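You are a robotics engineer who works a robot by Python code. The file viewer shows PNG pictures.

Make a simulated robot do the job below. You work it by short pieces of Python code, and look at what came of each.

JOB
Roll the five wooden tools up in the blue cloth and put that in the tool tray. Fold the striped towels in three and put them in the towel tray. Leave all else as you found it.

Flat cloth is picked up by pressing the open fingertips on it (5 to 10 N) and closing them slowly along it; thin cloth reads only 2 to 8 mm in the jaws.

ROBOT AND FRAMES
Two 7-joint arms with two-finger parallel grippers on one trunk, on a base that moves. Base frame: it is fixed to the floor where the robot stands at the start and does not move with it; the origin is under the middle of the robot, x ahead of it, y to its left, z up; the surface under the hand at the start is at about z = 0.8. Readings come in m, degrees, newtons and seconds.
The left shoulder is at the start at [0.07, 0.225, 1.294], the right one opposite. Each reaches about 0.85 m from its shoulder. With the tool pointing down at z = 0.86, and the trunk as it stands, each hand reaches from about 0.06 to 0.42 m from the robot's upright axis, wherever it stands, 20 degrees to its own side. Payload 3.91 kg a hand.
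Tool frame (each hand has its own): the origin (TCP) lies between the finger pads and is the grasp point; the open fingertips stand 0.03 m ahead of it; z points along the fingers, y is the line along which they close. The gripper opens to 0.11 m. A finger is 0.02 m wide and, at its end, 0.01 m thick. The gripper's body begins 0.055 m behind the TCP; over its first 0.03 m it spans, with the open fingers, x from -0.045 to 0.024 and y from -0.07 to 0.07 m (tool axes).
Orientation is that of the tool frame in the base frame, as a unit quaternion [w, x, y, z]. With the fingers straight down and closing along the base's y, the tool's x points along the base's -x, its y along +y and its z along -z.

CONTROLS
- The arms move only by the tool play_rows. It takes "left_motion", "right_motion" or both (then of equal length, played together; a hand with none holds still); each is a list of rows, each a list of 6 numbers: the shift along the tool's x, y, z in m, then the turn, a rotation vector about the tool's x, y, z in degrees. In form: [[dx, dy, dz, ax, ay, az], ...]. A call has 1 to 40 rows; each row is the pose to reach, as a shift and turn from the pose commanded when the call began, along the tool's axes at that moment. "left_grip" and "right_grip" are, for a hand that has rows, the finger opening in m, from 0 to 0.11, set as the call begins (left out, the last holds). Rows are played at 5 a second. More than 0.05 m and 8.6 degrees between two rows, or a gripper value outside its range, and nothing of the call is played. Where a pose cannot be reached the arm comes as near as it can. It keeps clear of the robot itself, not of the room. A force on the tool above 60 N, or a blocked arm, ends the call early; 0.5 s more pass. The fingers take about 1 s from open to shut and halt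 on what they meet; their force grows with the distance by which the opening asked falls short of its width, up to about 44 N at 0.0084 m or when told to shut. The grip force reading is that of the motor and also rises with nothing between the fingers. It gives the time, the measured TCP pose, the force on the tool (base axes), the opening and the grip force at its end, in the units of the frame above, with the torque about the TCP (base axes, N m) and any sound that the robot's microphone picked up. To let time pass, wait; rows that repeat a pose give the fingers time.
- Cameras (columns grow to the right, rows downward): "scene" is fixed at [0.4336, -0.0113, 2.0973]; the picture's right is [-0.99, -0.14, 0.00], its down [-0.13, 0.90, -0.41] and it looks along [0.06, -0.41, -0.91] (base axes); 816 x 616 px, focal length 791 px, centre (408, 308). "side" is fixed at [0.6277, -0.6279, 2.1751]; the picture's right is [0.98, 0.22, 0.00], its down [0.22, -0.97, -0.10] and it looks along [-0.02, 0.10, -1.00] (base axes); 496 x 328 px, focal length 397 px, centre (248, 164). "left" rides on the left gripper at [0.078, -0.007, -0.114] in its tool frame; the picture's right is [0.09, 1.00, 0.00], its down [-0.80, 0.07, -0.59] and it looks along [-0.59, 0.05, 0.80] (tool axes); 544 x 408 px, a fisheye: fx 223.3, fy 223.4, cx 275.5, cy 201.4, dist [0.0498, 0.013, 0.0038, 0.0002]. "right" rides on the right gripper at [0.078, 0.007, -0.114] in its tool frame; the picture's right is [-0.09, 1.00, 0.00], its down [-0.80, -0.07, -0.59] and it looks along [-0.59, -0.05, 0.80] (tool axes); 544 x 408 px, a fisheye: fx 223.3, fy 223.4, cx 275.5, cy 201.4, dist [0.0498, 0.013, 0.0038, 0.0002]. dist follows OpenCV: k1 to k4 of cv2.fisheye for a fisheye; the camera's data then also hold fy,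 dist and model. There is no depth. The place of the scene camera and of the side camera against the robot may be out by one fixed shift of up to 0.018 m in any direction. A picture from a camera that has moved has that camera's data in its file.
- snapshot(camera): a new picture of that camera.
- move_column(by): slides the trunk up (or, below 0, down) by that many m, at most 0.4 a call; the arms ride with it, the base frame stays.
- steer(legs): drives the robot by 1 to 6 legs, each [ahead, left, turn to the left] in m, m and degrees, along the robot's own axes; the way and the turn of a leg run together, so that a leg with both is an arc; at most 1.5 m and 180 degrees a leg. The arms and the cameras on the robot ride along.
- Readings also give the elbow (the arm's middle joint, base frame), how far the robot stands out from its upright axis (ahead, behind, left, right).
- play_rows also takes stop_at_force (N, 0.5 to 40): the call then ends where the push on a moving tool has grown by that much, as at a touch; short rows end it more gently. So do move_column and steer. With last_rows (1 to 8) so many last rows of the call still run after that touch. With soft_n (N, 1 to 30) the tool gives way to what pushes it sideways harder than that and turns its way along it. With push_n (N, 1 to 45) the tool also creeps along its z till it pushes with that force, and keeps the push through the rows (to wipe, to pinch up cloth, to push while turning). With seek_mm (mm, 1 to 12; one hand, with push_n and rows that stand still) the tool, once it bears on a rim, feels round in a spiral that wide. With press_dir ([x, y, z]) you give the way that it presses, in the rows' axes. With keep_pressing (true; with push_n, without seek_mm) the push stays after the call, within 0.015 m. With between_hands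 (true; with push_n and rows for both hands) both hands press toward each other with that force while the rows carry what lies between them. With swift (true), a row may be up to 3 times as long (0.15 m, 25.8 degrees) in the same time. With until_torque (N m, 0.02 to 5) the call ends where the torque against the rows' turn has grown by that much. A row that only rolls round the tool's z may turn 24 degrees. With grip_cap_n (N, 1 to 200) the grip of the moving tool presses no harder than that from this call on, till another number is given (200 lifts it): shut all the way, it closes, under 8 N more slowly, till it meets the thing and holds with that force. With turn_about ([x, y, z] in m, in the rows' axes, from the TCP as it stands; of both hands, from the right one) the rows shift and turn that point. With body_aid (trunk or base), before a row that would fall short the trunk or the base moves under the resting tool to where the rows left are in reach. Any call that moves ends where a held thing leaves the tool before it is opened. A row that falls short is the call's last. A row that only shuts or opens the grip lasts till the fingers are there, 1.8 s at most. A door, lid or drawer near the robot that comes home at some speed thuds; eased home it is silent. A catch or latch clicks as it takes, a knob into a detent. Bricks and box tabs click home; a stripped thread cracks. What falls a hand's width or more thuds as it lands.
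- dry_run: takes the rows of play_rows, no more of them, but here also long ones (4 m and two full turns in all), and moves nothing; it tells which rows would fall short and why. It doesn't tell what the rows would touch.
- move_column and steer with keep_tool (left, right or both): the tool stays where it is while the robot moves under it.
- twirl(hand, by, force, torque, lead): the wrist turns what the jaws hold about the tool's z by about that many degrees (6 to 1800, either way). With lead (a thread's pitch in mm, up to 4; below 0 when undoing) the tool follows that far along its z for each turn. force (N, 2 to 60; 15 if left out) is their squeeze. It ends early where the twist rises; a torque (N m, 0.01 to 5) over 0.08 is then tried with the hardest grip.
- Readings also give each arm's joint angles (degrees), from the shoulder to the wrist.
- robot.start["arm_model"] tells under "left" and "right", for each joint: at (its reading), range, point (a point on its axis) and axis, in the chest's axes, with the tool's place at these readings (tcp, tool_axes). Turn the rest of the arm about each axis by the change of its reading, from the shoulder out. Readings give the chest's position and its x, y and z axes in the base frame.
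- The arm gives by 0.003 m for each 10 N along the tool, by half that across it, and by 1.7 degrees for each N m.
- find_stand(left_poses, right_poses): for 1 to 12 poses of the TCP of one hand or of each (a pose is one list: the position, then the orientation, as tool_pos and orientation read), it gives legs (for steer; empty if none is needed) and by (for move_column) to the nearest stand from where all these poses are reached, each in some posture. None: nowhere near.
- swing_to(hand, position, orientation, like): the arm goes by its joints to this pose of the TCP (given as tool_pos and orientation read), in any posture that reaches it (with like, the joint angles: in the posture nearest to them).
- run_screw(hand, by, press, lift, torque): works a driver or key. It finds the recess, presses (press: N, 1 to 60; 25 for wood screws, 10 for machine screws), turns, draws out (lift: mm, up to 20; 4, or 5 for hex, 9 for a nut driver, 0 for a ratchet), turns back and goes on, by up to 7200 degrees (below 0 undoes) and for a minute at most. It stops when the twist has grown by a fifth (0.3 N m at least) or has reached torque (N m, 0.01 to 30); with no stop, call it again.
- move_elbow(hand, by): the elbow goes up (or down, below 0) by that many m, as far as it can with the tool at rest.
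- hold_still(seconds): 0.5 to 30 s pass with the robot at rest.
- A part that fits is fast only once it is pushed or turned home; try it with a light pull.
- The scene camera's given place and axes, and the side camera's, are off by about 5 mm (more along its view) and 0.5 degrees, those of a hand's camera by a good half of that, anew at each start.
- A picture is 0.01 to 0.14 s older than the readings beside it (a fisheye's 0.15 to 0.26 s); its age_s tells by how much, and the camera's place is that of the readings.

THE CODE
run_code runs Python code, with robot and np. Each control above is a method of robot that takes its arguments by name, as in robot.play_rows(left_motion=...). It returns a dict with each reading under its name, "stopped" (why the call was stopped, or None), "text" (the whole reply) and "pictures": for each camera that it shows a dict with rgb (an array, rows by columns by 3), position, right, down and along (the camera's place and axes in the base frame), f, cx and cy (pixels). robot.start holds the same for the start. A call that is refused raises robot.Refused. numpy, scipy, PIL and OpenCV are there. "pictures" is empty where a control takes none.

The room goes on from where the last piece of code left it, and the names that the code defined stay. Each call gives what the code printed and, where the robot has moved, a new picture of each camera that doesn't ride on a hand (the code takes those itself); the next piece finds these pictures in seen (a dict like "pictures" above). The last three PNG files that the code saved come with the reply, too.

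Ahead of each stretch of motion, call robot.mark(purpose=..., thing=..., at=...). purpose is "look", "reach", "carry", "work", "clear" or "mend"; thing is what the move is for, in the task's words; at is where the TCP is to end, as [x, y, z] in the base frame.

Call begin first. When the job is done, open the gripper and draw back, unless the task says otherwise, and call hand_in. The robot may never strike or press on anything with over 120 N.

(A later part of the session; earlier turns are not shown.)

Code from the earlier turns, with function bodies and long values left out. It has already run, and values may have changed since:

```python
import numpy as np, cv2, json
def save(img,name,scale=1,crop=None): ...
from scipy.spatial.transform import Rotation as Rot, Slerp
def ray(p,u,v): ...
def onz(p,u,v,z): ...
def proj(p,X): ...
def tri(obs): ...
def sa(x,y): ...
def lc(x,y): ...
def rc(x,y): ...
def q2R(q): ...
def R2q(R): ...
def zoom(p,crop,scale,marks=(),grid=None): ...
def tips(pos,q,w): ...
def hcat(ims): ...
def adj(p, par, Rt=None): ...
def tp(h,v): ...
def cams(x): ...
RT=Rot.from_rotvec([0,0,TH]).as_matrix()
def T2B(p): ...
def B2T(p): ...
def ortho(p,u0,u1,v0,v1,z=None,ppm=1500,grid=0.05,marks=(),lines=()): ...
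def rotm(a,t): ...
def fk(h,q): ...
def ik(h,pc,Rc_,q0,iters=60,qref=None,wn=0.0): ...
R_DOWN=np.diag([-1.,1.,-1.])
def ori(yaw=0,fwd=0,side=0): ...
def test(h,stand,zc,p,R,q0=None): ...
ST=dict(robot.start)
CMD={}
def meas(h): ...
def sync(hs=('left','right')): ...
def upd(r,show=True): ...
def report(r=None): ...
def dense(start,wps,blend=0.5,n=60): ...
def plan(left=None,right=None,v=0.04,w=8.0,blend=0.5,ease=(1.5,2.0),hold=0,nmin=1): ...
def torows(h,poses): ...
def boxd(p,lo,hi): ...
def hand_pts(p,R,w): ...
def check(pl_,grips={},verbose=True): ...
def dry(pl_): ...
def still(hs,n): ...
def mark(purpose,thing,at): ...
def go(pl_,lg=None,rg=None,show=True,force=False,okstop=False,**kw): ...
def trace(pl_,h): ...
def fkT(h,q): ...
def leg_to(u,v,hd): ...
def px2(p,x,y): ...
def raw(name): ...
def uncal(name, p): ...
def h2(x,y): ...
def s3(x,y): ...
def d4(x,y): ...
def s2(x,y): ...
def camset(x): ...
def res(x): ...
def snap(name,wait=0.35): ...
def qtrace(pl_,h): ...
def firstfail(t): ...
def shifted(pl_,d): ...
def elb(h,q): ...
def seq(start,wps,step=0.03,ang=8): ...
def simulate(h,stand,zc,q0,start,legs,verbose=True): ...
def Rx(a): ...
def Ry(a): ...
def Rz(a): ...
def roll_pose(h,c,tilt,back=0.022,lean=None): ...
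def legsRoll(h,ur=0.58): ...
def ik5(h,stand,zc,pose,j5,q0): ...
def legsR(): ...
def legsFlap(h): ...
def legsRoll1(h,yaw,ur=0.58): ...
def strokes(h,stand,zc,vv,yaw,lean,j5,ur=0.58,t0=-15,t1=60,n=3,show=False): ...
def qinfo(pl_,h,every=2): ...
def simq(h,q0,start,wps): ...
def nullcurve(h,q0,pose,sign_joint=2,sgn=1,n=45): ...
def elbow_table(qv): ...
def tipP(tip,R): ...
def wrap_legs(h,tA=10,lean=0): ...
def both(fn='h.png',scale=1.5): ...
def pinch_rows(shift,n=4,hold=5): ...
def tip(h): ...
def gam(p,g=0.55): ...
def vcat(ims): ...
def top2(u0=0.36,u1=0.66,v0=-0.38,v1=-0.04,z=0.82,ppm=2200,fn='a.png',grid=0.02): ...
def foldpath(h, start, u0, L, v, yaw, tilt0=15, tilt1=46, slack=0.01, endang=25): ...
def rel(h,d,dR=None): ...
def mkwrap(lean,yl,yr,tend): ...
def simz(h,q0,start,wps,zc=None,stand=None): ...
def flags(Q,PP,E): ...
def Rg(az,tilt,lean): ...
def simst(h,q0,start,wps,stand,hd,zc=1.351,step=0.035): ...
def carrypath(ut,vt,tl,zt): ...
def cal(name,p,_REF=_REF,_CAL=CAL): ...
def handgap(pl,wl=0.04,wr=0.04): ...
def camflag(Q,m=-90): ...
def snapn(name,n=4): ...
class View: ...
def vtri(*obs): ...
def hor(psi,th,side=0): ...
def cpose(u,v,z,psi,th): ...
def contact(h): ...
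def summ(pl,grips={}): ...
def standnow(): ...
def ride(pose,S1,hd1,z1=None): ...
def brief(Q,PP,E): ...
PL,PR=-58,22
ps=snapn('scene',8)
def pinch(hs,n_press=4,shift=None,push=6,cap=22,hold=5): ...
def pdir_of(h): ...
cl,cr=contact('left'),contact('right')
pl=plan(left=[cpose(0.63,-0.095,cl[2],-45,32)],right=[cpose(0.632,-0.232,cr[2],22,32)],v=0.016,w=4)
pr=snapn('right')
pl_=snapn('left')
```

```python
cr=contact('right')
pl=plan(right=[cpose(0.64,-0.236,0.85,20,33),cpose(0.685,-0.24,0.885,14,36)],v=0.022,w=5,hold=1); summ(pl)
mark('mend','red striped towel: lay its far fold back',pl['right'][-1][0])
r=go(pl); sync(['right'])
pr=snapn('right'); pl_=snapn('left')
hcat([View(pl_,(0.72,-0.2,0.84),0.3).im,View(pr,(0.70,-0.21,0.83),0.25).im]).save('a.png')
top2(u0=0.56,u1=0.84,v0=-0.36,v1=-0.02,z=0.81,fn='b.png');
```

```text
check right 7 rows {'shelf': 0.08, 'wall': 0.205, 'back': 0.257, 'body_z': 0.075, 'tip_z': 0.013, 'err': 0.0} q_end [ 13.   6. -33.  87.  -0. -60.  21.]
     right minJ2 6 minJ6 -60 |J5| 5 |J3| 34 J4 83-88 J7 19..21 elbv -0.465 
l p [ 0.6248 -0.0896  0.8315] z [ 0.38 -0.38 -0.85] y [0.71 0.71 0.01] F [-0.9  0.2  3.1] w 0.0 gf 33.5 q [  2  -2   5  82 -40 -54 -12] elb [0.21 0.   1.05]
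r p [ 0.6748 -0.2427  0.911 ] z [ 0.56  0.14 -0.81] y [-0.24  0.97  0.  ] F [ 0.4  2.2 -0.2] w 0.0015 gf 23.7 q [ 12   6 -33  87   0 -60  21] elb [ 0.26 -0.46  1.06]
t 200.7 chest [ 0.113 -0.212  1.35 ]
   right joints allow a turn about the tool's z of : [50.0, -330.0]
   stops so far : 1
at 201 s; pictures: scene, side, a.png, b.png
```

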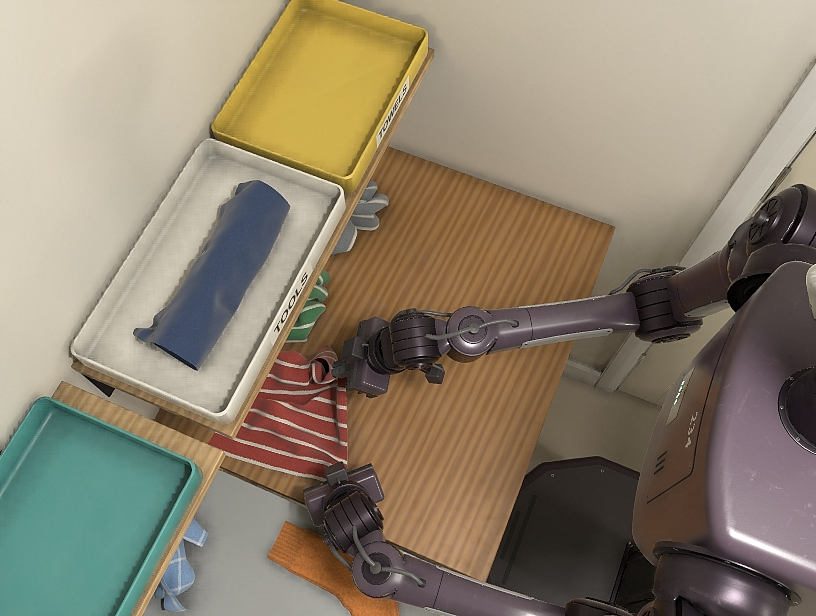

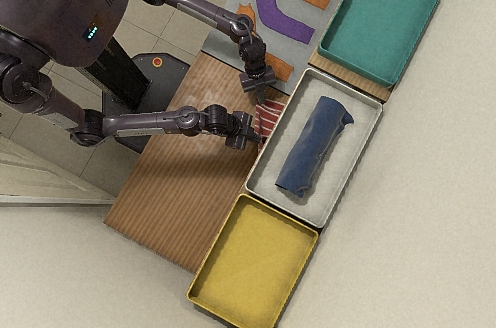

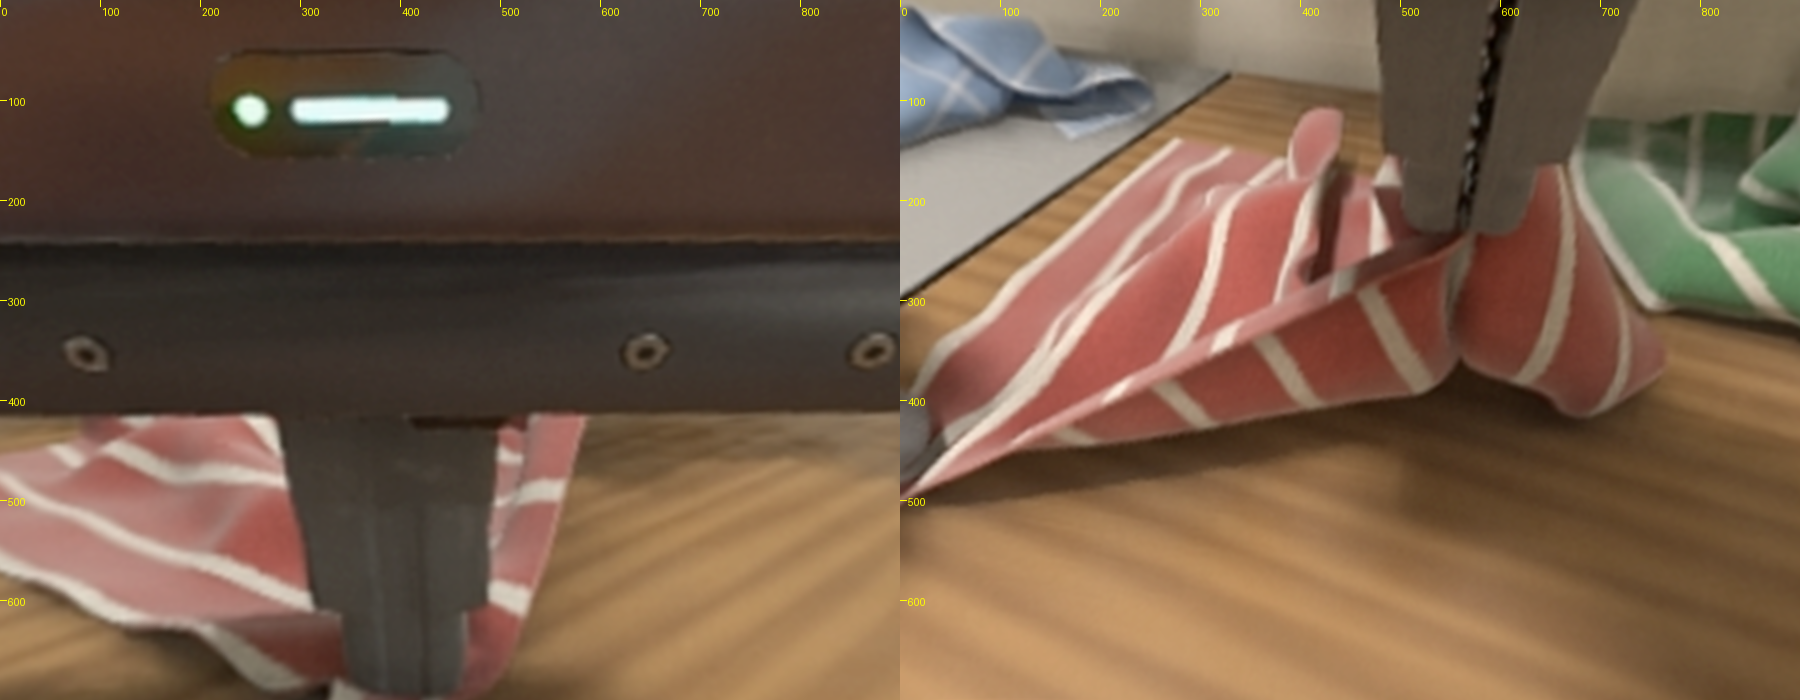

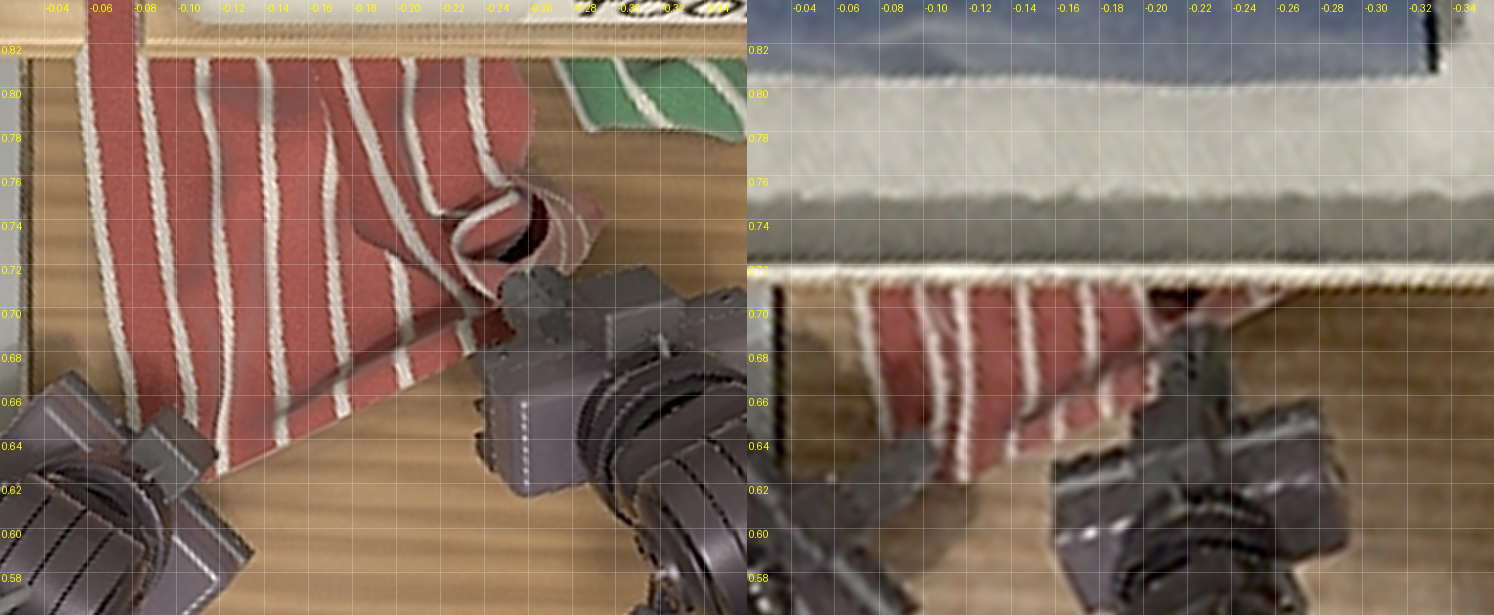

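```python
VRt=View(pr,(0.70,-0.21,0.83),0.25); print('D',VRt.onz(277,139))
cl,cr=contact('left'),contact('right'); print(cl,cr)
pl=plan(left=[cpose(0.565,-0.135,cl[2],-45,32),cpose(0.495,-0.265,cl[2],-42,32)],right=[cpose(0.61,-0.285,0.875,18,32),cpose(0.58,-0.40,0.865,25,24)],v=0.02,w=4); summ(pl); qinfo(pl,'left',3); print(dry(pl))
```

```text
D [ 0.8651 -0.05    0.802 ]
[ 0.63   -0.0948  0.8008] [ 0.6838 -0.2404  0.8808]
 check left 13 rows {'shelf': 0.152, 'wall': 0.41, 'back': 0.286, 'body_z': 0.064, 'tip_z': 0.001, 'err': 0.0} q_end [-15.  -1. -33.  95.   4. -51. -16.]
 check right 13 rows {'shelf': 0.088, 'wall': 0.191, 'back': 0.266, 'body_z': 0.136, 'tip_z': 0.065, 'err': 0.0} q_end [ -6.  -1.   9. 103. -46. -71.  13.]
     left minJ2 -3 minJ6 -55 |J5| 39 |J3| 33 J4 83-96 J7 -16..-12 elbv -0.001 
     right minJ2 -1 minJ6 -71 |J5| 46 |J3| 32 J4 88-104 J7 13..20 elbv -0.479 
     gap 0.062
     0 [  1.  -2.   4.  83. -39. -55. -12.] elb [0.203 0.003 1.05 ]  
     3 [ -8.  -3.  -2.  91. -33. -55. -12.] elb [ 0.159 -0.001  1.05 ]  
     6 [-13.  -2. -13.  96. -21. -54. -13.] elb [0.129 0.    1.054]  
     9 [-15.  -1. -25.  96.  -6. -53. -15.] elb [0.118 0.003 1.056]  
     12 [-15.  -1. -33.  95.   4. -51. -16.] elb [0.117 0.001 1.056]  
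every row is in reach
at 201 s; pictures: scene, side
```

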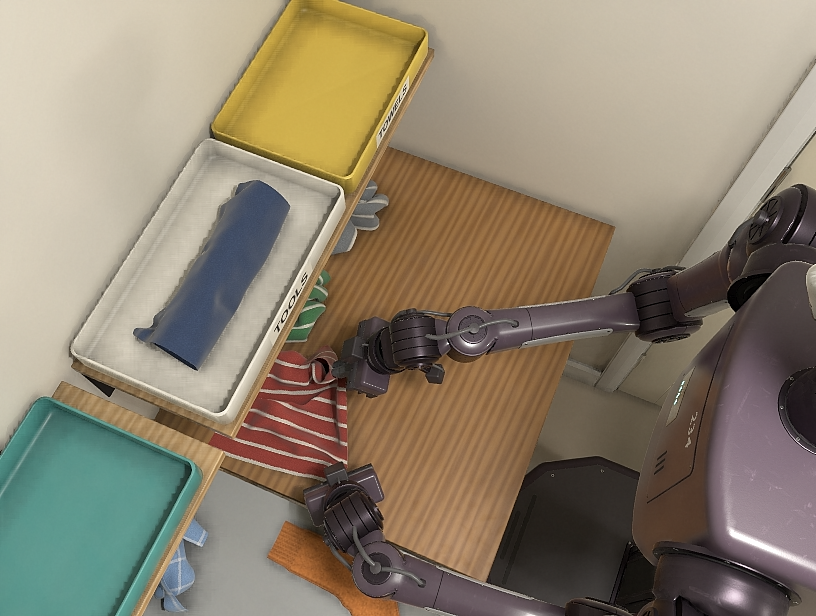

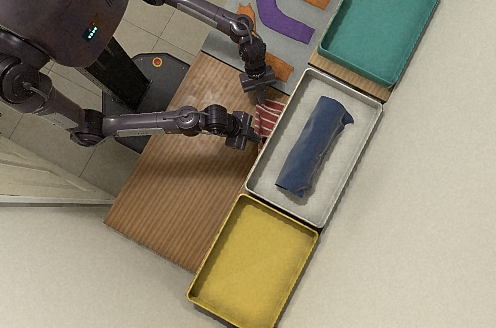

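```python
pl=plan(left=[cpose(0.56,-0.14,cl[2],-45,32),cpose(0.49,-0.285,cl[2],-42,32)],right=[cpose(0.61,-0.29,0.88,18,32),cpose(0.58,-0.42,0.875,25,26)],v=0.02,w=4); summ(pl)
mark('work','red striped towel: spread it',pl['left'][-1][0])
r=go(pl,push_n=5,press_dir=pdir_of('left'))
print(contact('left'),contact('right'))
top2(u0=0.42,u1=0.84,v0=-0.50,v1=-0.04,z=0.805,ppm=1900,fn='b.png');
```

```text
check left 14 rows {'shelf': 0.152, 'wall': 0.39, 'back': 0.286, 'body_z': 0.064, 'tip_z': 0.001, 'err': 0.0} q_end [-14.  -1. -37.  94.   8. -51. -16.]
 check right 14 rows {'shelf': 0.087, 'wall': 0.18, 'back': 0.266, 'body_z': 0.136, 'tip_z': 0.075, 'err': 0.0} q_end [ -6.  -3.  15. 104. -53. -70.  13.]
     left minJ2 -3 minJ6 -55 |J5| 38 |J3| 37 J4 83-96 J7 -16..-12 elbv -0.004 
     right minJ2 -3 minJ6 -70 |J5| 53 |J3| 31 J4 88-105 J7 13..20 elbv -0.478 
     gap 0.063
l p [ 0.4839 -0.2806  0.8316] z [ 0.39 -0.35 -0.85] y [0.67 0.75 0.  ] F [0.5 4.8 5.8] w 0.0 gf 34.0 q [-14   0 -38  94   7 -51 -14] elb [ 0.12 -0.    1.06]
r p [ 0.5744 -0.4233  0.8806] z [ 0.4   0.19 -0.9 ] y [-0.42  0.91  0.  ] F [-0.6  3.6  1. ] w 0.0015 gf 23.9 q [ -8   4   9 102 -47 -64  15] elb [ 0.16 -0.46  1.05]
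t 204.1 chest [ 0.111 -0.213  1.35 ]
   left joints allow a turn about the tool's z of : [310.0, -20.0]
   right joints allow a turn about the tool's z of : [40.0, -250.0]
   stops so far : 1
[ 0.4894 -0.2855  0.8008] [ 0.5783 -0.4215  0.8493]
at 204 s; pictures: scene, side, b.png
```

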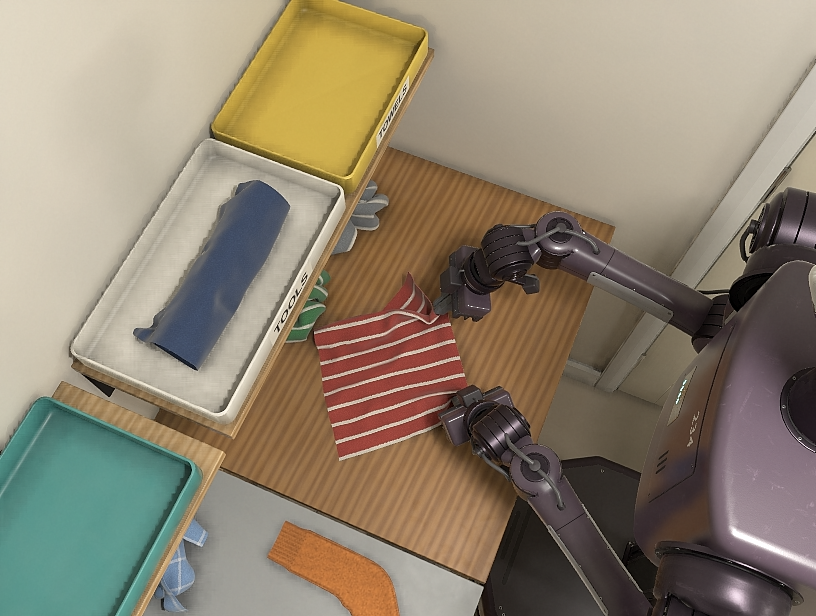

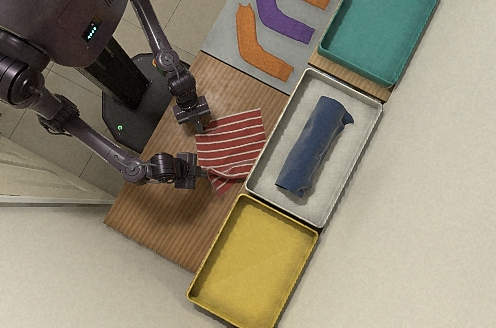

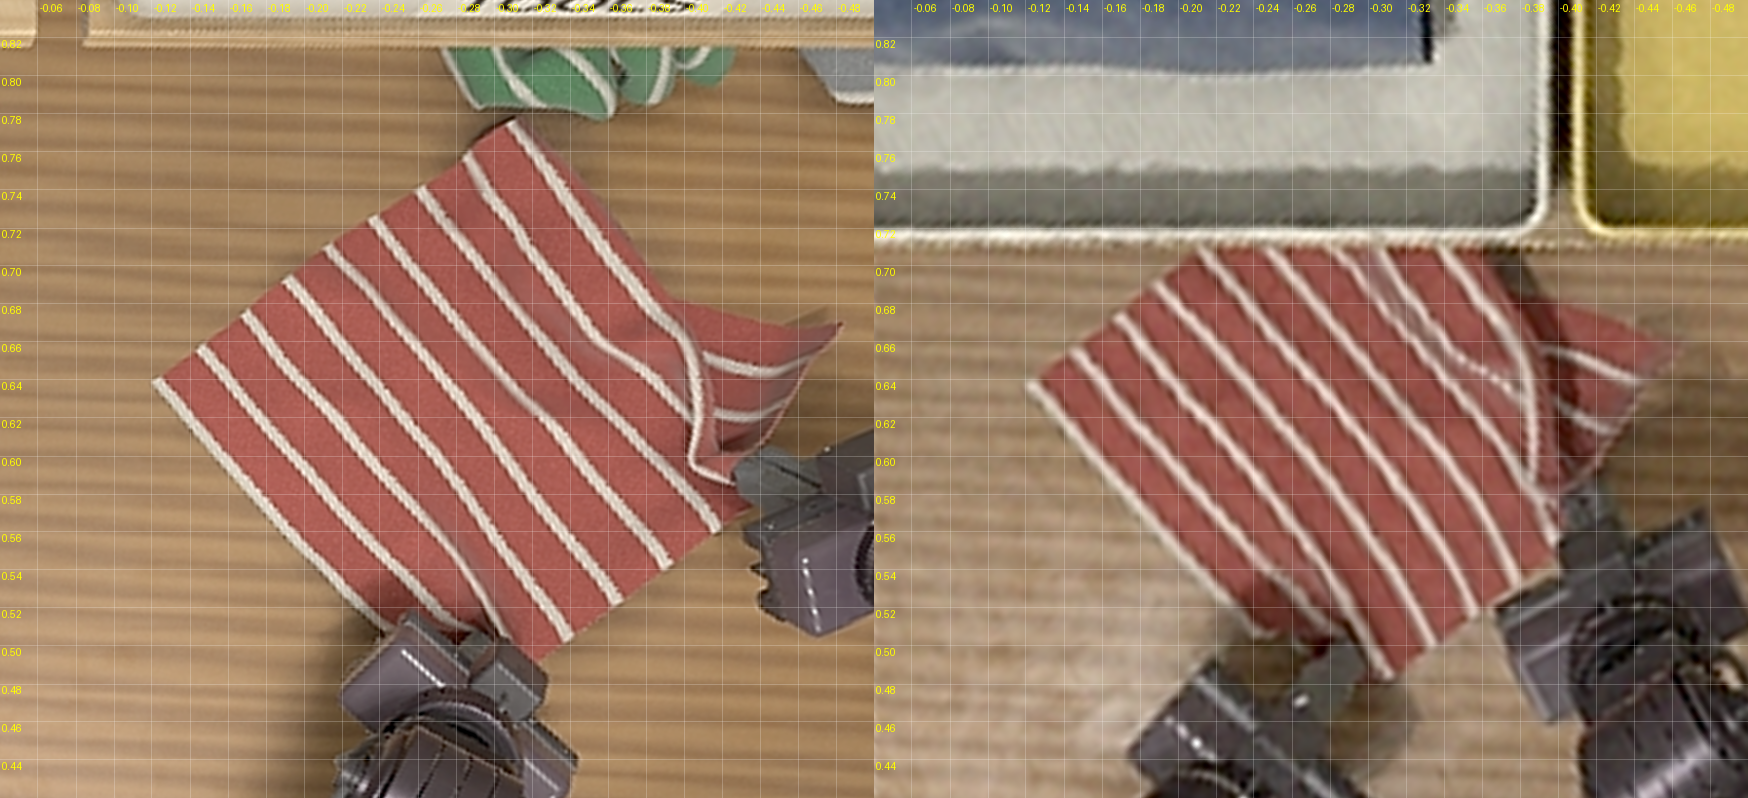

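```python
def wallgap(h,PP,poses,w=0.01):
    g=min(PP[:,3,1].min()-0.06,PP[:,4:,1].min()-0.05)
    for p,R in poses: g=min(g,hand_pts(p,R,w)[1][:,1].min())
    return g+0.735
def Ru(yaw,tilt,lean=0,az=0): return Rz(az)@Ry(-tilt)@ori(yaw,0,lean)
qn={'left':{-90:[6,0,-19,83,-18,-87,-39],90:[9,-5,-23,75,50,-81,75]},'right':{-90:[12,0,-30,80,28,-85,90],90:[6,0,-19,83,-18,-87,-39]}}
for S1,hd in(((0.17,-0.36),0),((0.19,-0.38),0),((0.17,-0.33),-12),((0.19,-0.36),-12),((0.17,-0.30),-20),((0.20,-0.38),-8)):
    print(S1,hd)
    for h,yaw,vt,vs in(('left',-90,-0.485,0.08),('right',-90,-0.645,-0.08),('right',90,-0.625,-0.08)):
        st=tipP((0.60,S1[1]+np.tan(np.radians(hd))*0.4+vs,0.803),Ru(yaw,2))
        q0=np.degrees(ik(h,Rz(hd).T@(st[0]-np.array([S1[0],S1[1],1.44])),Rz(hd).T@st[1],np.radians(qn[h][yaw]),iters=80)[0])
        W=[tipP((0.62,(st[0][1]+vt)/2,1.08),Ru(yaw,25)),tipP((0.68,vt+0.02,1.29),Ru(yaw,48)),tipP((0.89,vt,1.26),Ru(yaw,40)),tipP((0.80,vt,1.135),Ru(yaw,25))]
        Q,PP,E=simst(h,q0,st,W,S1,hd,1.44); print('   ',h[0],yaw,brief(Q,PP,E),'wall %.3f'%wallgap(h,PP,W))
```

```text
(0.17, -0.36) 0
    l -90 [ 47. -18. -38.  59. -17. -87. -32.] J2>-18 J6>-108 |J5|<19 J4>53 ev -0.24 sh 0.082 CAM wall 0.200
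    r -90 [ 26.   2.   3.  93.  28. -95.  59.] J2>-5 J6>-100 |J5|<31 J4>79 ev -0.65 sh 0.082 wall 0.023
    r 90 [ 26.  -2.  13.  94. -27. -95. -76.] J2>-19 J6>-100 |J5|<34 J4>80 ev -0.63 sh 0.082 wall 0.012
(0.19, -0.38) 0
    l -90 [ 42. -14. -38.  69. -17. -91. -33.] J2>-14 J6>-111 |J5|<19 J4>62 ev -0.24 sh 0.082 CAM wall 0.200
    r -90 [ 22.   3.  -2.  98.  32. -96.  60.] J2>-4 J6>-101 |J5|<34 J4>83 ev -0.70 sh 0.082 wall -0.023
    r 90 [ 22.  -3.  11.  99. -25. -96. -76.] J2>-16 J6>-100 |J5|<31 J4>83 ev -0.66 sh 0.082 wall 0.012
(0.17, -0.33) -12
    l -90 [ 43.  -8. -33.  70. -14. -93. -31.] J2>-8 J6>-114 |J5|<14 J4>63 ev -0.22 sh 0.082 CAM wall 0.200
    r -90 [ 34.  -6.  -2.  80.  18. -90.  64.] J2>-10 J6>-98 |J5|<21 J4>72 ev -0.58 sh 0.082 wall 0.040
    r 90 [ 35.  -4.   4.  80. -32. -90. -72.] J2>-23 J6>-98 |J5|<44 J4>71 ev -0.60 sh 0.082 wall 0.012
(0.19, -0.36) -12
    l -90 [ 37.  -4. -35.  81.  -1. -96. -43.] J2>-4 J6>-115 |J5|<13 J4>75 ev -0.23 sh 0.082 E0.004 CAM wall 0.200
    r -90 [ 30.  -5.  -7.  87.  20. -92.  67.] J2>-10 J6>-98 |J5|<23 J4>78 ev -0.62 sh 0.082 wall 0.040
    r 90 [ 30.  -6.   1.  86. -34. -92. -68.] J2>-20 J6>-99 |J5|<41 J4>78 ev -0.63 sh 0.082 wall 0.012
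(0.17, -0.3) -20
    l -90 [ 41.  -3. -33.  74.  -2. -95. -38.] J2>-3 J6>-115 |J5|<11 J4>68 ev -0.21 sh 0.082 E0.005 CAM wall 0.200
    r -90 [ 41. -11.  -3.  69.  14. -86.  64.] J2>-15 J6>-96 |J5|<15 J4>59 ev -0.55 sh 0.082 wall 0.040
    r 90 [ 41.  -7.  -2.  69. -26. -85. -78.] J2>-23 J6>-96 |J5|<52 J4>62 ev -0.58 sh 0.082 wall 0.012
(0.2, -0.38) -8
    l -90 [ 36.  -5. -37.  82.  -1. -96. -44.] J2>-5 J6>-115 |J5|<15 J4>76 ev -0.23 sh 0.082 E0.002 CAM wall 0.200
    r -90 [ 25.  -2.  -8.  94.  24. -94.  66.] J2>-6 J6>-100 |J5|<28 J4>82 ev -0.67 sh 0.082 wall 0.003
    r 90 [ 25.  -6.   3.  93. -30. -95. -70.] J2>-16 J6>-100 |J5|<36 J4>82 ev -0.65 sh 0.082 wall 0.012
at 204 s; pictures: none, as the robot has not moved
```

```python
S1,hd,zc=standnow()
def zpath(v,yaw):
    return [tipP((0.60,v,0.98),Ru(yaw,18)),tipP((0.645,v,1.11),Ru(yaw,36)),tipP((0.535,v,0.97),Ru(yaw,18)),tipP((0.64,v,0.86),Ru(yaw,8)),tipP((0.585,v,0.81),Ru(yaw,2))]
for h,pt,y0,y1,v in(('left',(0.648,-0.155),-142,-90,-0.10),('left',(0.648,-0.155),38,90,-0.10),('right',(0.505,-0.30),40,90,-0.327),('right',(0.505,-0.30),-140,-90,-0.327)):
    cur=Rot.from_matrix(CMD[h][1]@R_DOWN.T).as_euler('ZYX',degrees=True)[0]
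    a0=tipP((*((np.array(pt)+CMD[h][0][:2])/2),0.86),ori((cur+y0)/2,14))
    Q,PP,E=simst(h,ST[h+'_joint angles'],CMD[h],[a0,tipP((*pt,0.83),ori(y0,2)),tipP((*pt,0.802),ori(y0,1))],S1,hd,zc)
    print(h,y0,brief(Q,PP,E))
    Q,PP,E=simst(h,Q[-1],tipP((*pt,0.802),ori(y0,1)),zpath(v,y1),S1,hd,zc); print('      ',brief(Q,PP,E),'J7 %.0f..%.0f'%(Q[:,6].min(),Q[:,6].max()))
```

```text
left -142 [ 28.  -2. -21.  55. -40. -79. -83.] J2>-3 J6>-85 |J5|<41 J4>55 ev -0.01 sh 0.049
       [  8.   0. -13.  82. -28. -87. -49.] J2>-3 J6>-101 |J5|<41 J4>67 ev -0.01 sh 0.054 J7 -77..-46
left 38 [ 24. -17. -14.  53.  45. -77.  14.] J2>-17 J6>-84 |J5|<50 J4>53 ev -0.08 sh 0.052
       [ 12. -14. -15.  72.  71. -79.  38.] J2>-15 J6>-110 |J5|<84 J4>64 ev -0.07 sh 0.055 J7 14..78
right 40 [ -3.   3. -17.  92. -38. -87.  16.] J2>1 J6>-91 |J5|<42 J4>92 ev -0.48 sh 0.179
       [ 13.   3. -12.  76. -58. -84. -21.] J2>-14 J6>-105 |J5|<66 J4>76 ev -0.45 sh 0.079 CAM J7 -31..11
right -140 [ -2.  -2. -31.  90.  54. -87. 117.] J2>-2 J6>-92 |J5|<55 J4>90 ev -0.47 sh 0.177
       [  7.  -4. -20.  81.  33. -87.  77.] J2>-4 J6>-101 |J5|<53 J4>81 ev -0.53 sh 0.079 J7 77..115
at 204 s; pictures: none, as the robot has not moved
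```

```python
def armgap(pl,wl=0.04,wr=0.04):
    c=B2T(ST['chest position']); Ax=RT.T@np.array(ST['chest axes']).T; S={}
    n=max(len(v) for v in pl.values())
    for h,w in(('left',wl),('right',wr)):
        poses=pl.get(h,[CMD[h]]*n); Q=qtrace({h:poses},h); S[h]=[]
        for q,(p,R) in zip(Q,poses):
            P=fk(h,np.radians(q))[2]@Ax.T+c
            sp=[(P[3]+(P[4]-P[3])*t,0.05) for t in(0,0.25,0.5,0.75,1)]+[(P[5],0.048),(P[6],0.045)]
            sp+=[(p+R@np.array([x,y,z]),0.012) for x in(-0.035,0.014) for y in(-0.06,-0.02,0.02,0.06) for z in(-0.066,-0.1)]+[(p+R@np.array([0.082,0,-0.118]),0.022),(p+R@np.array([0.05,0,-0.13]),0.012)]
            sp+=[(p+R@np.array([0,s*(w/2+0.006),z]),0.011) for s in(-1,1) for z in(0.02,-0.01,-0.04)]
            S[h].append((np.array([s[0] for s in sp]),np.array([s[1] for s in sp])))
    g=[(np.linalg.norm(a[0][:,None]-b[0][None],axis=2)-a[1][:,None]-b[1][None]).min() for a,b in zip(S['left'],S['right'])]
    return round(min(g),3),int(np.argmin(g))
def summ(pl,grips={}):
    check(pl,grips)
    for h in pl:
        Q=qtrace(pl,h); c=B2T(ST['chest position']); Ax=RT.T@np.array(ST['chest axes']).T
        ev=min((c+Ax@elb(h,q))[1] for q in Q); i=Q[:,1].argmin()
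        print('    ',h,'minJ2 %.0f (J1 %.0f) minJ6 %.0f |J5| %.0f |J3| %.0f J4 %.0f-%.0f J7 %.0f..%.0f elbv %.3f'%(Q[i,1],Q[i,0],Q[:,5].min(),np.abs(Q[:,4]).max(),np.abs(Q[:,2]).max(),Q[:,3].min(),Q[:,3].max(),Q[:,6].min(),Q[:,6].max(),ev),'CAM' if camflag(Q) else '')
    print('     gap',armgap(pl,grips.get('left',0.03),grips.get('right',0.03)))
WL=[cpose(0.495,-0.272,0.84,-48,28),tipP((0.57,-0.19,0.865),ori(-95,12,-8)),tipP((0.635,-0.16,0.85),ori(-135,4)),tipP((0.6475,-0.157,0.826),ori(-142,1))]
WR=[tipP((0.585,-0.425,0.875),ori(5,20)),tipP((0.55,-0.39,0.88),ori(-55,10)),tipP((0.51,-0.32,0.86),ori(-122,4)),tipP((0.50,-0.30,0.835),ori(-140,1))]
pl=plan(left=WL,right=WR,v=0.045,w=13,hold=1); summ(pl,{'left':0.044,'right':0.044})
for h in pl: pl[h]=[CMD[h]]+pl[h]
```

```text
check left 16 rows {'shelf': 0.041, 'wall': 0.393, 'back': 0.219, 'body_z': 0.078, 'tip_z': 0.012, 'err': 0.0} q_end [ 30.  -3. -19.  56. -48. -81. -76.]
 check right 16 rows {'shelf': 0.127, 'wall': 0.189, 'back': 0.341, 'body_z': 0.119, 'tip_z': 0.035, 'err': 0.0} q_end [ -1.   5. -34.  97.  44. -94. 131.]
     left minJ2 -4 (J1 17) minJ6 -87 |J5| 48 |J3| 37 J4 56-99 J7 -76..-15 elbv -0.011 
     right minJ2 4 (J1 -8) minJ6 -95 |J5| 44 |J3| 34 J4 97-108 J7 18..131 elbv -0.467 
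     gap (np.float64(0.053), 11)
at 204 s; pictures: none, as the robot has not moved
```

```python
def go(pl_,lg=None,rg=None,show=True,force=False,okstop=False,**kw):
    if not force:
        t=dry(pl_)
        if 'every row is in reach' not in t: raise RuntimeError(t)
    a={h+'_motion':torows(h,p) for h,p in pl_.items()}
    if lg is not None: a['left_grip']=lg
    if rg is not None: a['right_grip']=rg
    r=robot.play_rows(**a,**kw); upd(r,show or bool(r['stopped']))
    for h,p in pl_.items(): CMD[h]=p[-1]
    if r['stopped'] or 'push_n' in kw: sync(list(pl_))
    if r['stopped'] and not okstop: raise RuntimeError(r['stopped'])
    return r
mark('reach','corners of the red striped towel',(0.50,-0.30,0.832))
r=go(pl,lg=0.044,rg=0.044,swift=True); sync()
def look2(cl,cr,span=0.12,z=0.802,fn='a.png'):
    global pr,pl_
    pr=snapn('right',3); pl_=snapn('left',3); s=span/2; ims=[]
    for h,p,c in(('left',pl_,cl),('right',pr,cr)):
        if c is None: continue
        P,R=CMD[h]; w=ST[h+'_gripper_width']; t=np.array([c[0],c[1],z]); X=R[:,0]*[1,1,0]; X/=np.linalg.norm(X); Y=R[:,1]*[1,1,0]; Y/=np.linalg.norm(Y)
        ln=[[t+X*x+Y*sg*y for x,y in((-0.01,w/2),(0.01,w/2),(0.01,w/2+0.01),(-0.01,w/2+0.01),(-0.01,w/2))] for sg in(-1,1)]
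        ims.append(ortho(gam(p,0.8),c[0]-s,c[0]+s,c[1]-s,c[1]+s,z=z,ppm=int(800/span),grid=0.01,lines=ln))
    hcat(ims).save(fn)
look2((0.6475,-0.157),(0.50,-0.30))
top2(u0=0.42,u1=0.84,v0=-0.50,v1=-0.04,z=0.805,ppm=1900,fn='b.png');
```

```text
l p [ 0.6469 -0.1576  0.853 ] z [ 0.01 -0.   -1.  ] y [ 0.62 -0.79  0.01] F [-0.8  1.1  1.9] w 0.0439 gf 0.0 q [ 29  -3 -18  56 -50 -82 -75] elb [ 0.34 -0.01  1.1 ]
r p [ 0.5008 -0.2992  0.8653] z [ 0.02 -0.   -1.  ] y [ 0.64 -0.77  0.01] F [1.3 0.5 0.7] w 0.0442 gf 0.2 q [ -1   6 -36  98  45 -94 131] elb [ 0.19 -0.46  1.05]
t 209.7 chest [ 0.113 -0.213  1.35 ]
   left joints allow a turn about the tool's z of : [190.0, -110.0]
   right joints allow a turn about the tool's z of : [70.0, -190.0]
   stops so far : 1
at 210 s; pictures: scene, side, a.png, b.png
```

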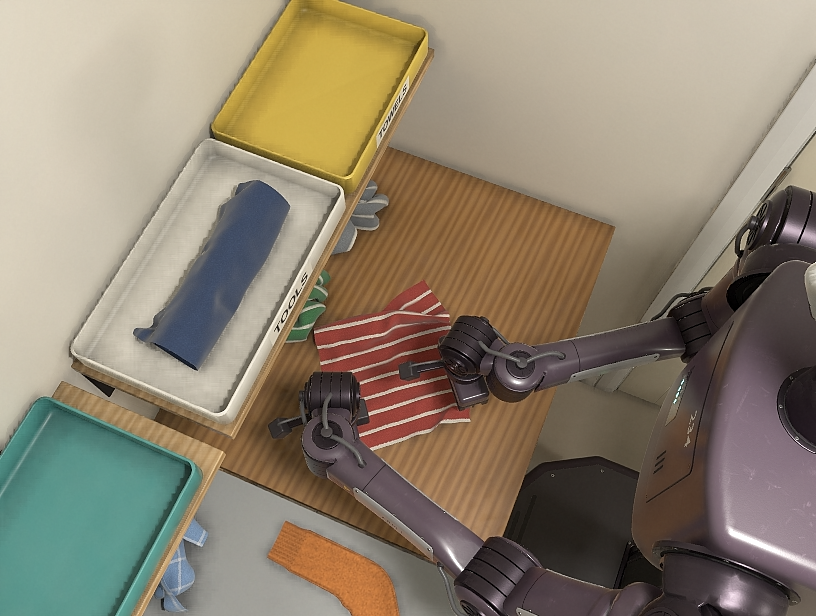

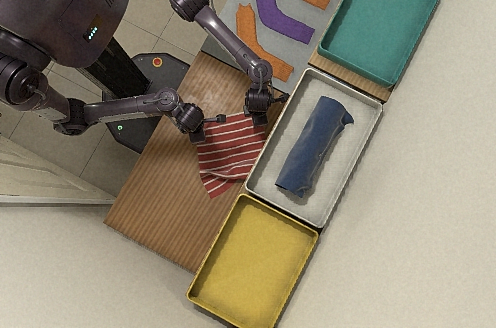

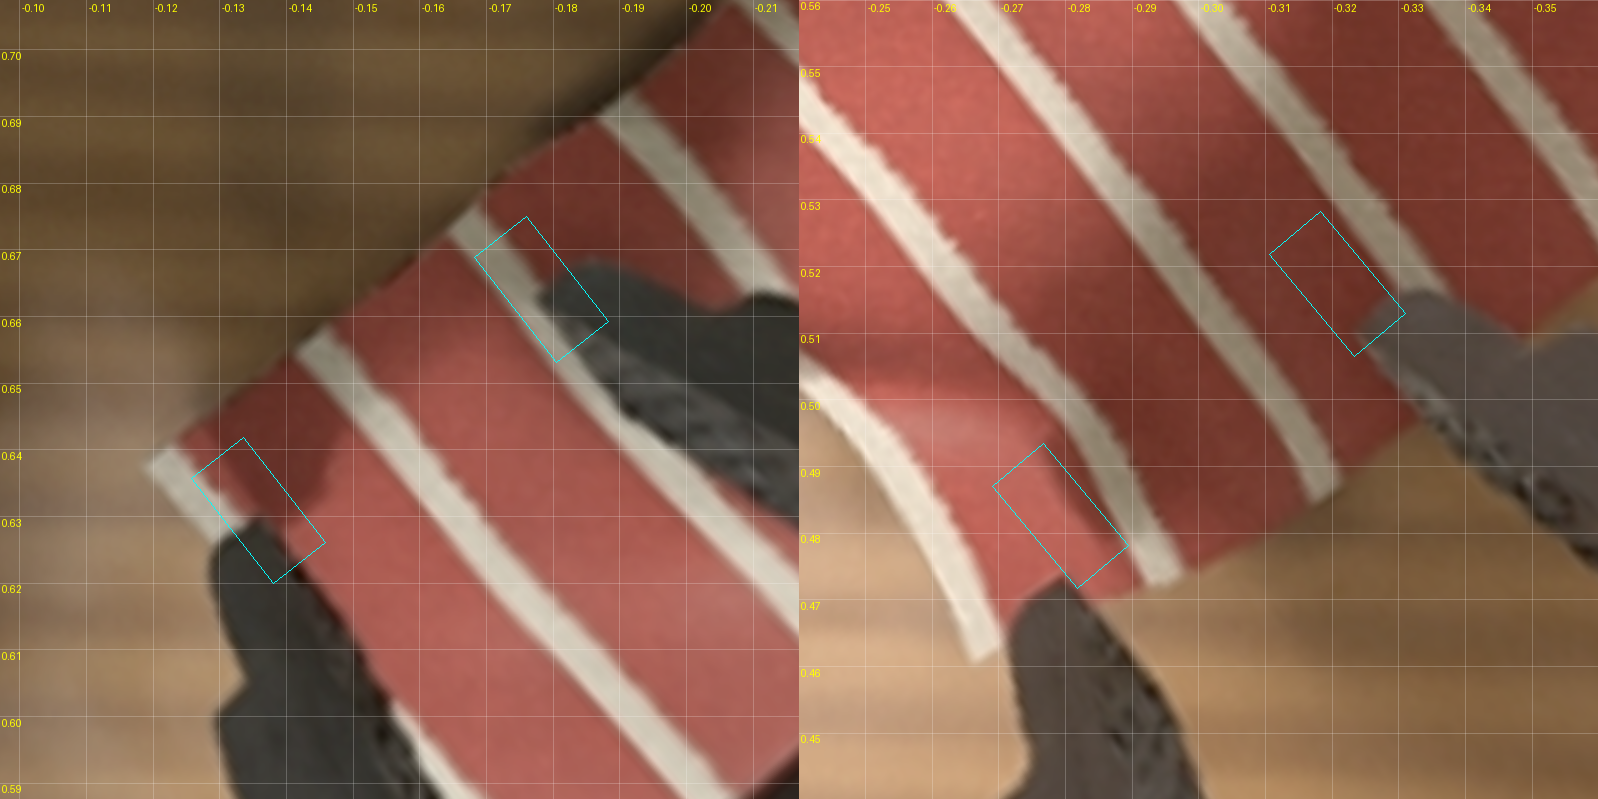

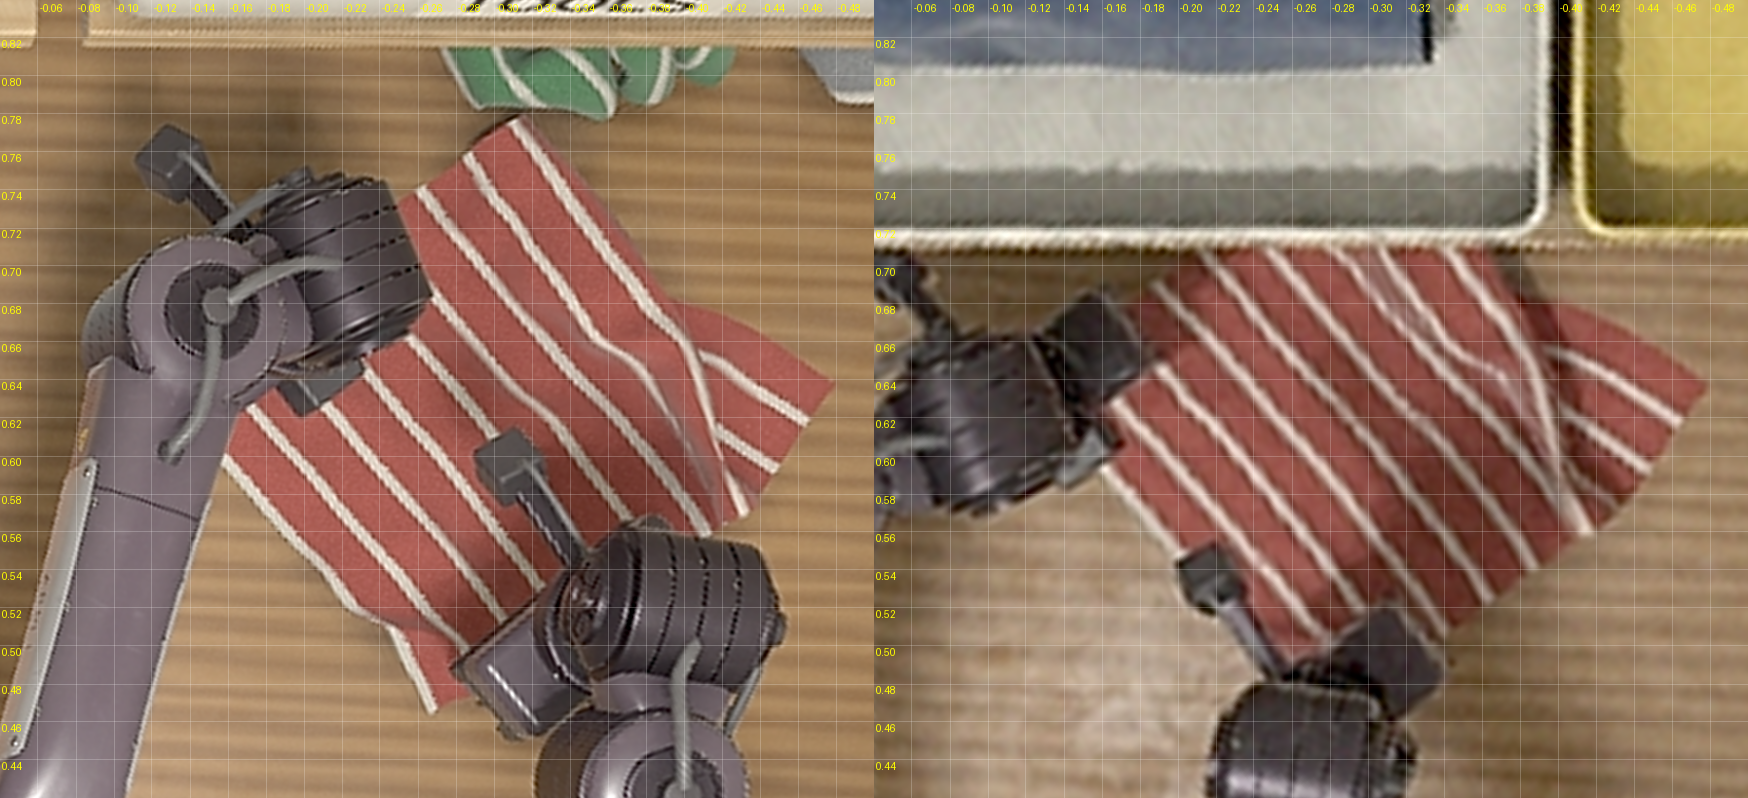

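```python
pl=plan(left=[tipP((0.645,-0.154,0.805),ori(-142,0))],right=[tipP((0.4965,-0.289,0.805),ori(-146,0))],v=0.016,ease=(0.7,1.2)); summ(pl)
go(pl,show=False)
r=pinch(['left','right'],push=7,cap=22,hold=6)
pr=snapn('right'); pl_=snapn('left')
hcat([View(pl_,tip('left')+[0,0,0.01],0.13).im,View(pr,tip('right')+[0,0,0.01],0.13).im]).save('a.png')
```

```text
check left 3 rows {'shelf': 0.045, 'wall': 0.489, 'back': 0.219, 'body_z': 0.09, 'tip_z': 0.005, 'err': 0.0} q_end [ 31.  -2. -21.  52. -47. -78. -76.]
 check right 3 rows {'shelf': 0.159, 'wall': 0.229, 'back': 0.365, 'body_z': 0.09, 'tip_z': 0.005, 'err': 0.0} q_end [ -2.   0. -33.  91.  47. -89. 132.]
     left minJ2 -3 (J1 30) minJ6 -80 |J5| 48 |J3| 21 J4 52-54 J7 -76..-76 elbv -0.006 
     right minJ2 0 (J1 -2) minJ6 -92 |J5| 47 |J3| 34 J4 91-95 J7 131..132 elbv -0.441 
     gap (np.float64(0.051), 2)
contact {'left': array([ 0.6532, -0.1467,  0.8008]), 'right': array([ 0.5045, -0.2829,  0.8016])} {'left': [-1.5, 3.2, 8.0], 'right': [0.5, 1.0, 8.9]}
l p [ 0.6456 -0.1537  0.8308] z [ 0.01 -0.   -1.  ] y [ 0.61 -0.79  0.01] F [-0.5  2.5  7.5] w 0.0025 gf 23.2 q [ 30  -1 -22  52 -47 -76 -76] elb [ 0.35 -0.    1.1 ]
r p [ 0.497  -0.2884  0.8335] z [-0.  0. -1.] y [ 0.56 -0.83 -0.  ] F [ 1.1 -2.   6.8] w 0.0027 gf 21.4 q [ -2   0 -34  91  47 -89 132] elb [ 0.18 -0.43  1.05]
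t 215.5 chest [ 0.111 -0.213  1.35 ]
   left_mean force : [-0.01, 2.43, 7.38]
   right_mean force : [0.45, -1.2, 7.58]
   left joints allow a turn about the tool's z of : [190.0, -110.0]
   right joints allow a turn about the tool's z of : [70.0, -360.0]
   stops so far : 1
at 216 s; pictures: scene, side, a.png
```

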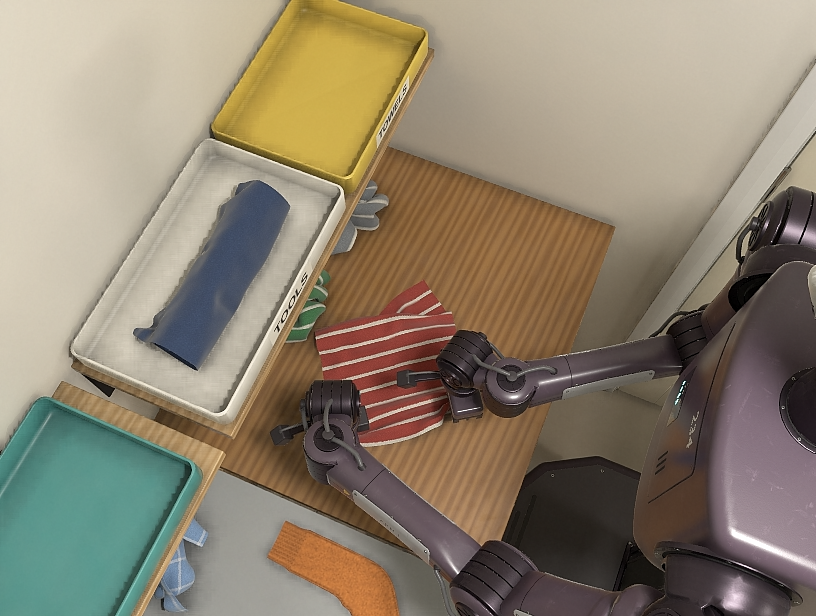

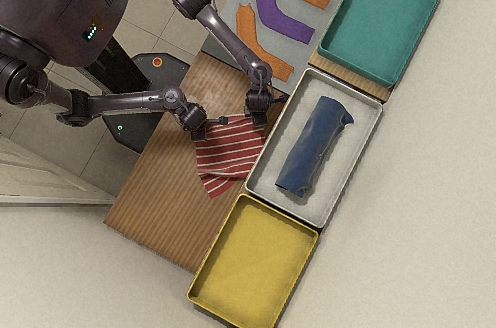

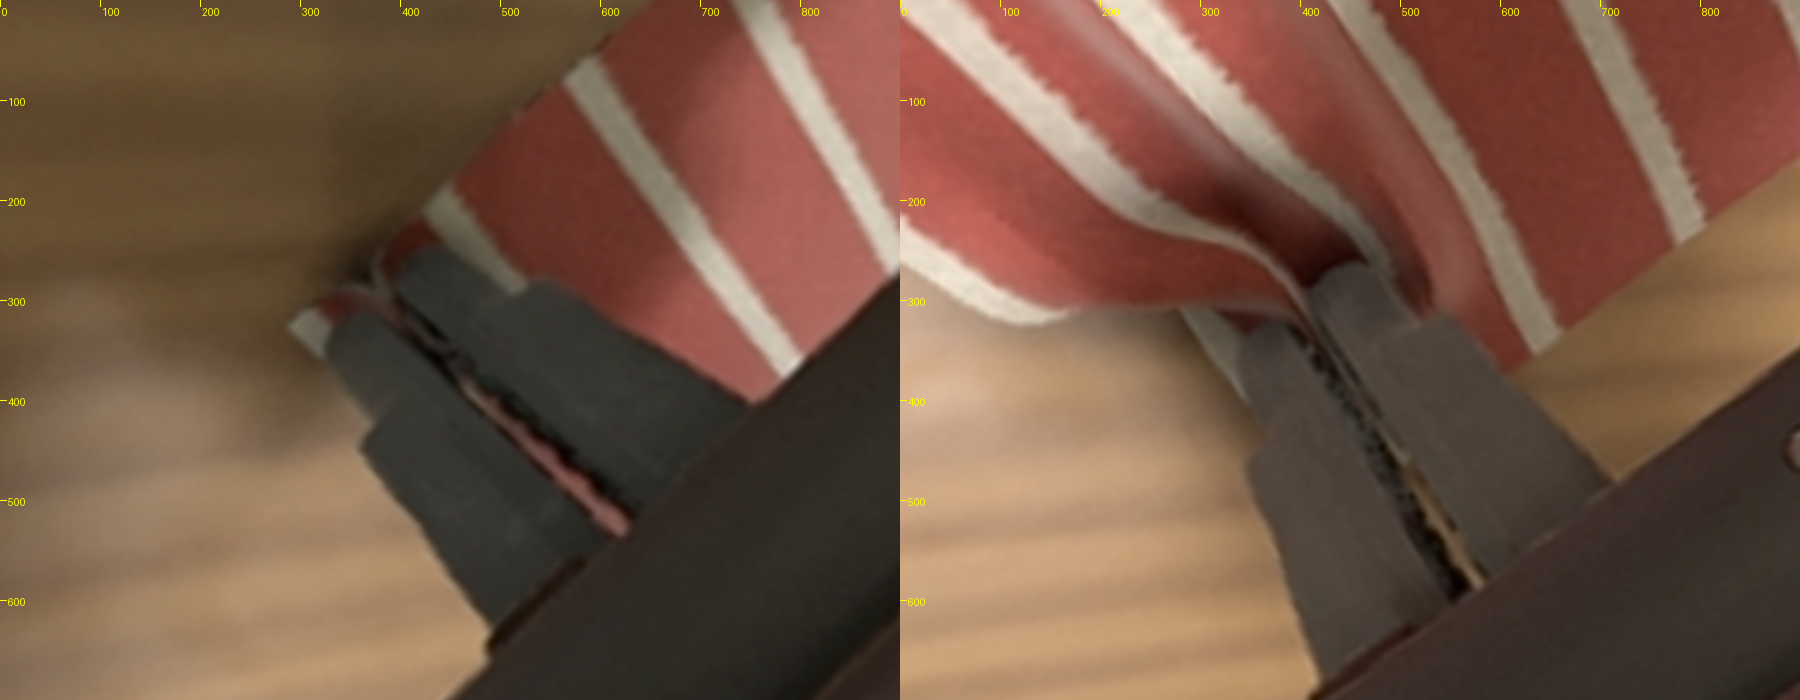

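```python
VC=-0.225; HW=0.104
WL=[tipP((0.63,-0.14,0.88),ori(-128,4)),tipP((0.615,VC+HW+0.0,1.0),Ru(-104,18)),tipP((0.63,VC+HW,1.10),Ru(-92,32))]
WR=[tipP((0.515,-0.305,0.88),ori(-132,5)),tipP((0.575,VC-HW+0.005,1.0),Ru(-104,18)),tipP((0.63,VC-HW,1.10),Ru(-90,32))]
pl=plan(left=WL,right=WR,v=0.036,w=7.5,hold=1); summ(pl,{'left':0.003,'right':0.003})
print([round(float(np.linalg.norm((a[0]+a[1][:,2]*0.03)-(b[0]+b[1][:,2]*0.03))),3) for a,b in zip(pl['left'],pl['right'])])
mark('work','red striped towel: spread it',pl['right'][-1][0])
r=go(pl); sync()
ps=snapn('scene'); pd=snapn('side'); pl_=snapn('left'); pr=snapn('right')
hcat([View(ps,(0.63,VC,0.96),0.42,size=(800,700),up=(1,0,0)).im,View(pd,(0.63,VC,0.96),0.42,size=(800,700),up=(1,0,0)).im]).save('a.png')
both('b.png')
```

```text
check left 12 rows {'shelf': 0.037, 'wall': 0.495, 'back': 0.226, 'body_z': 0.101, 'tip_z': 0.017, 'err': 0.0} q_end [  14.   -8.  -11.  118.  -46. -106.  -39.]
 check right 12 rows {'shelf': 0.082, 'wall': 0.162, 'back': 0.314, 'body_z': 0.103, 'tip_z': 0.019, 'err': 0.0} q_end [  19.   16.  -32.  121.   26. -103.   99.]
     left minJ2 -10 (J1 11) minJ6 -106 |J5| 53 |J3| 19 J4 57-118 J7 -73..-39 elbv -0.040 
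     right minJ2 2 (J1 -1) minJ6 -104 |J5| 46 |J3| 38 J4 94-121 J7 99..131 elbv -0.508 
     gap (np.float64(0.051), 3)
[0.2, 0.2, 0.199, 0.199, 0.2, 0.202, 0.204, 0.206, 0.207, 0.208, 0.208, 0.208]
l p [ 0.6147 -0.121   1.1222] z [ 0.52 -0.   -0.85] y [ 0.85 -0.04  0.52] F [ 0.4  1.1 -0.2] w 0.0025 gf 22.5 q [  13   -6  -12  120  -39 -105  -44] elb [ 0.26 -0.02  1.06]
r p [ 0.6131 -0.3296  1.1229] z [ 0.53  0.   -0.85] y [ 0.85 -0.    0.53] F [1.  3.1 0. ] w 0.0025 gf 20.9 q [  19   17  -34  122   28 -104  100] elb [ 0.29 -0.51  1.08]
t 218.8 chest [ 0.113 -0.213  1.35 ]
   left joints allow a turn about the tool's z of : [20.0, -10.0]
   right joints allow a turn about the tool's z of : [90.0, -90.0]
   stops so far : 1
at 219 s; pictures: scene, side, a.png, b.png
```

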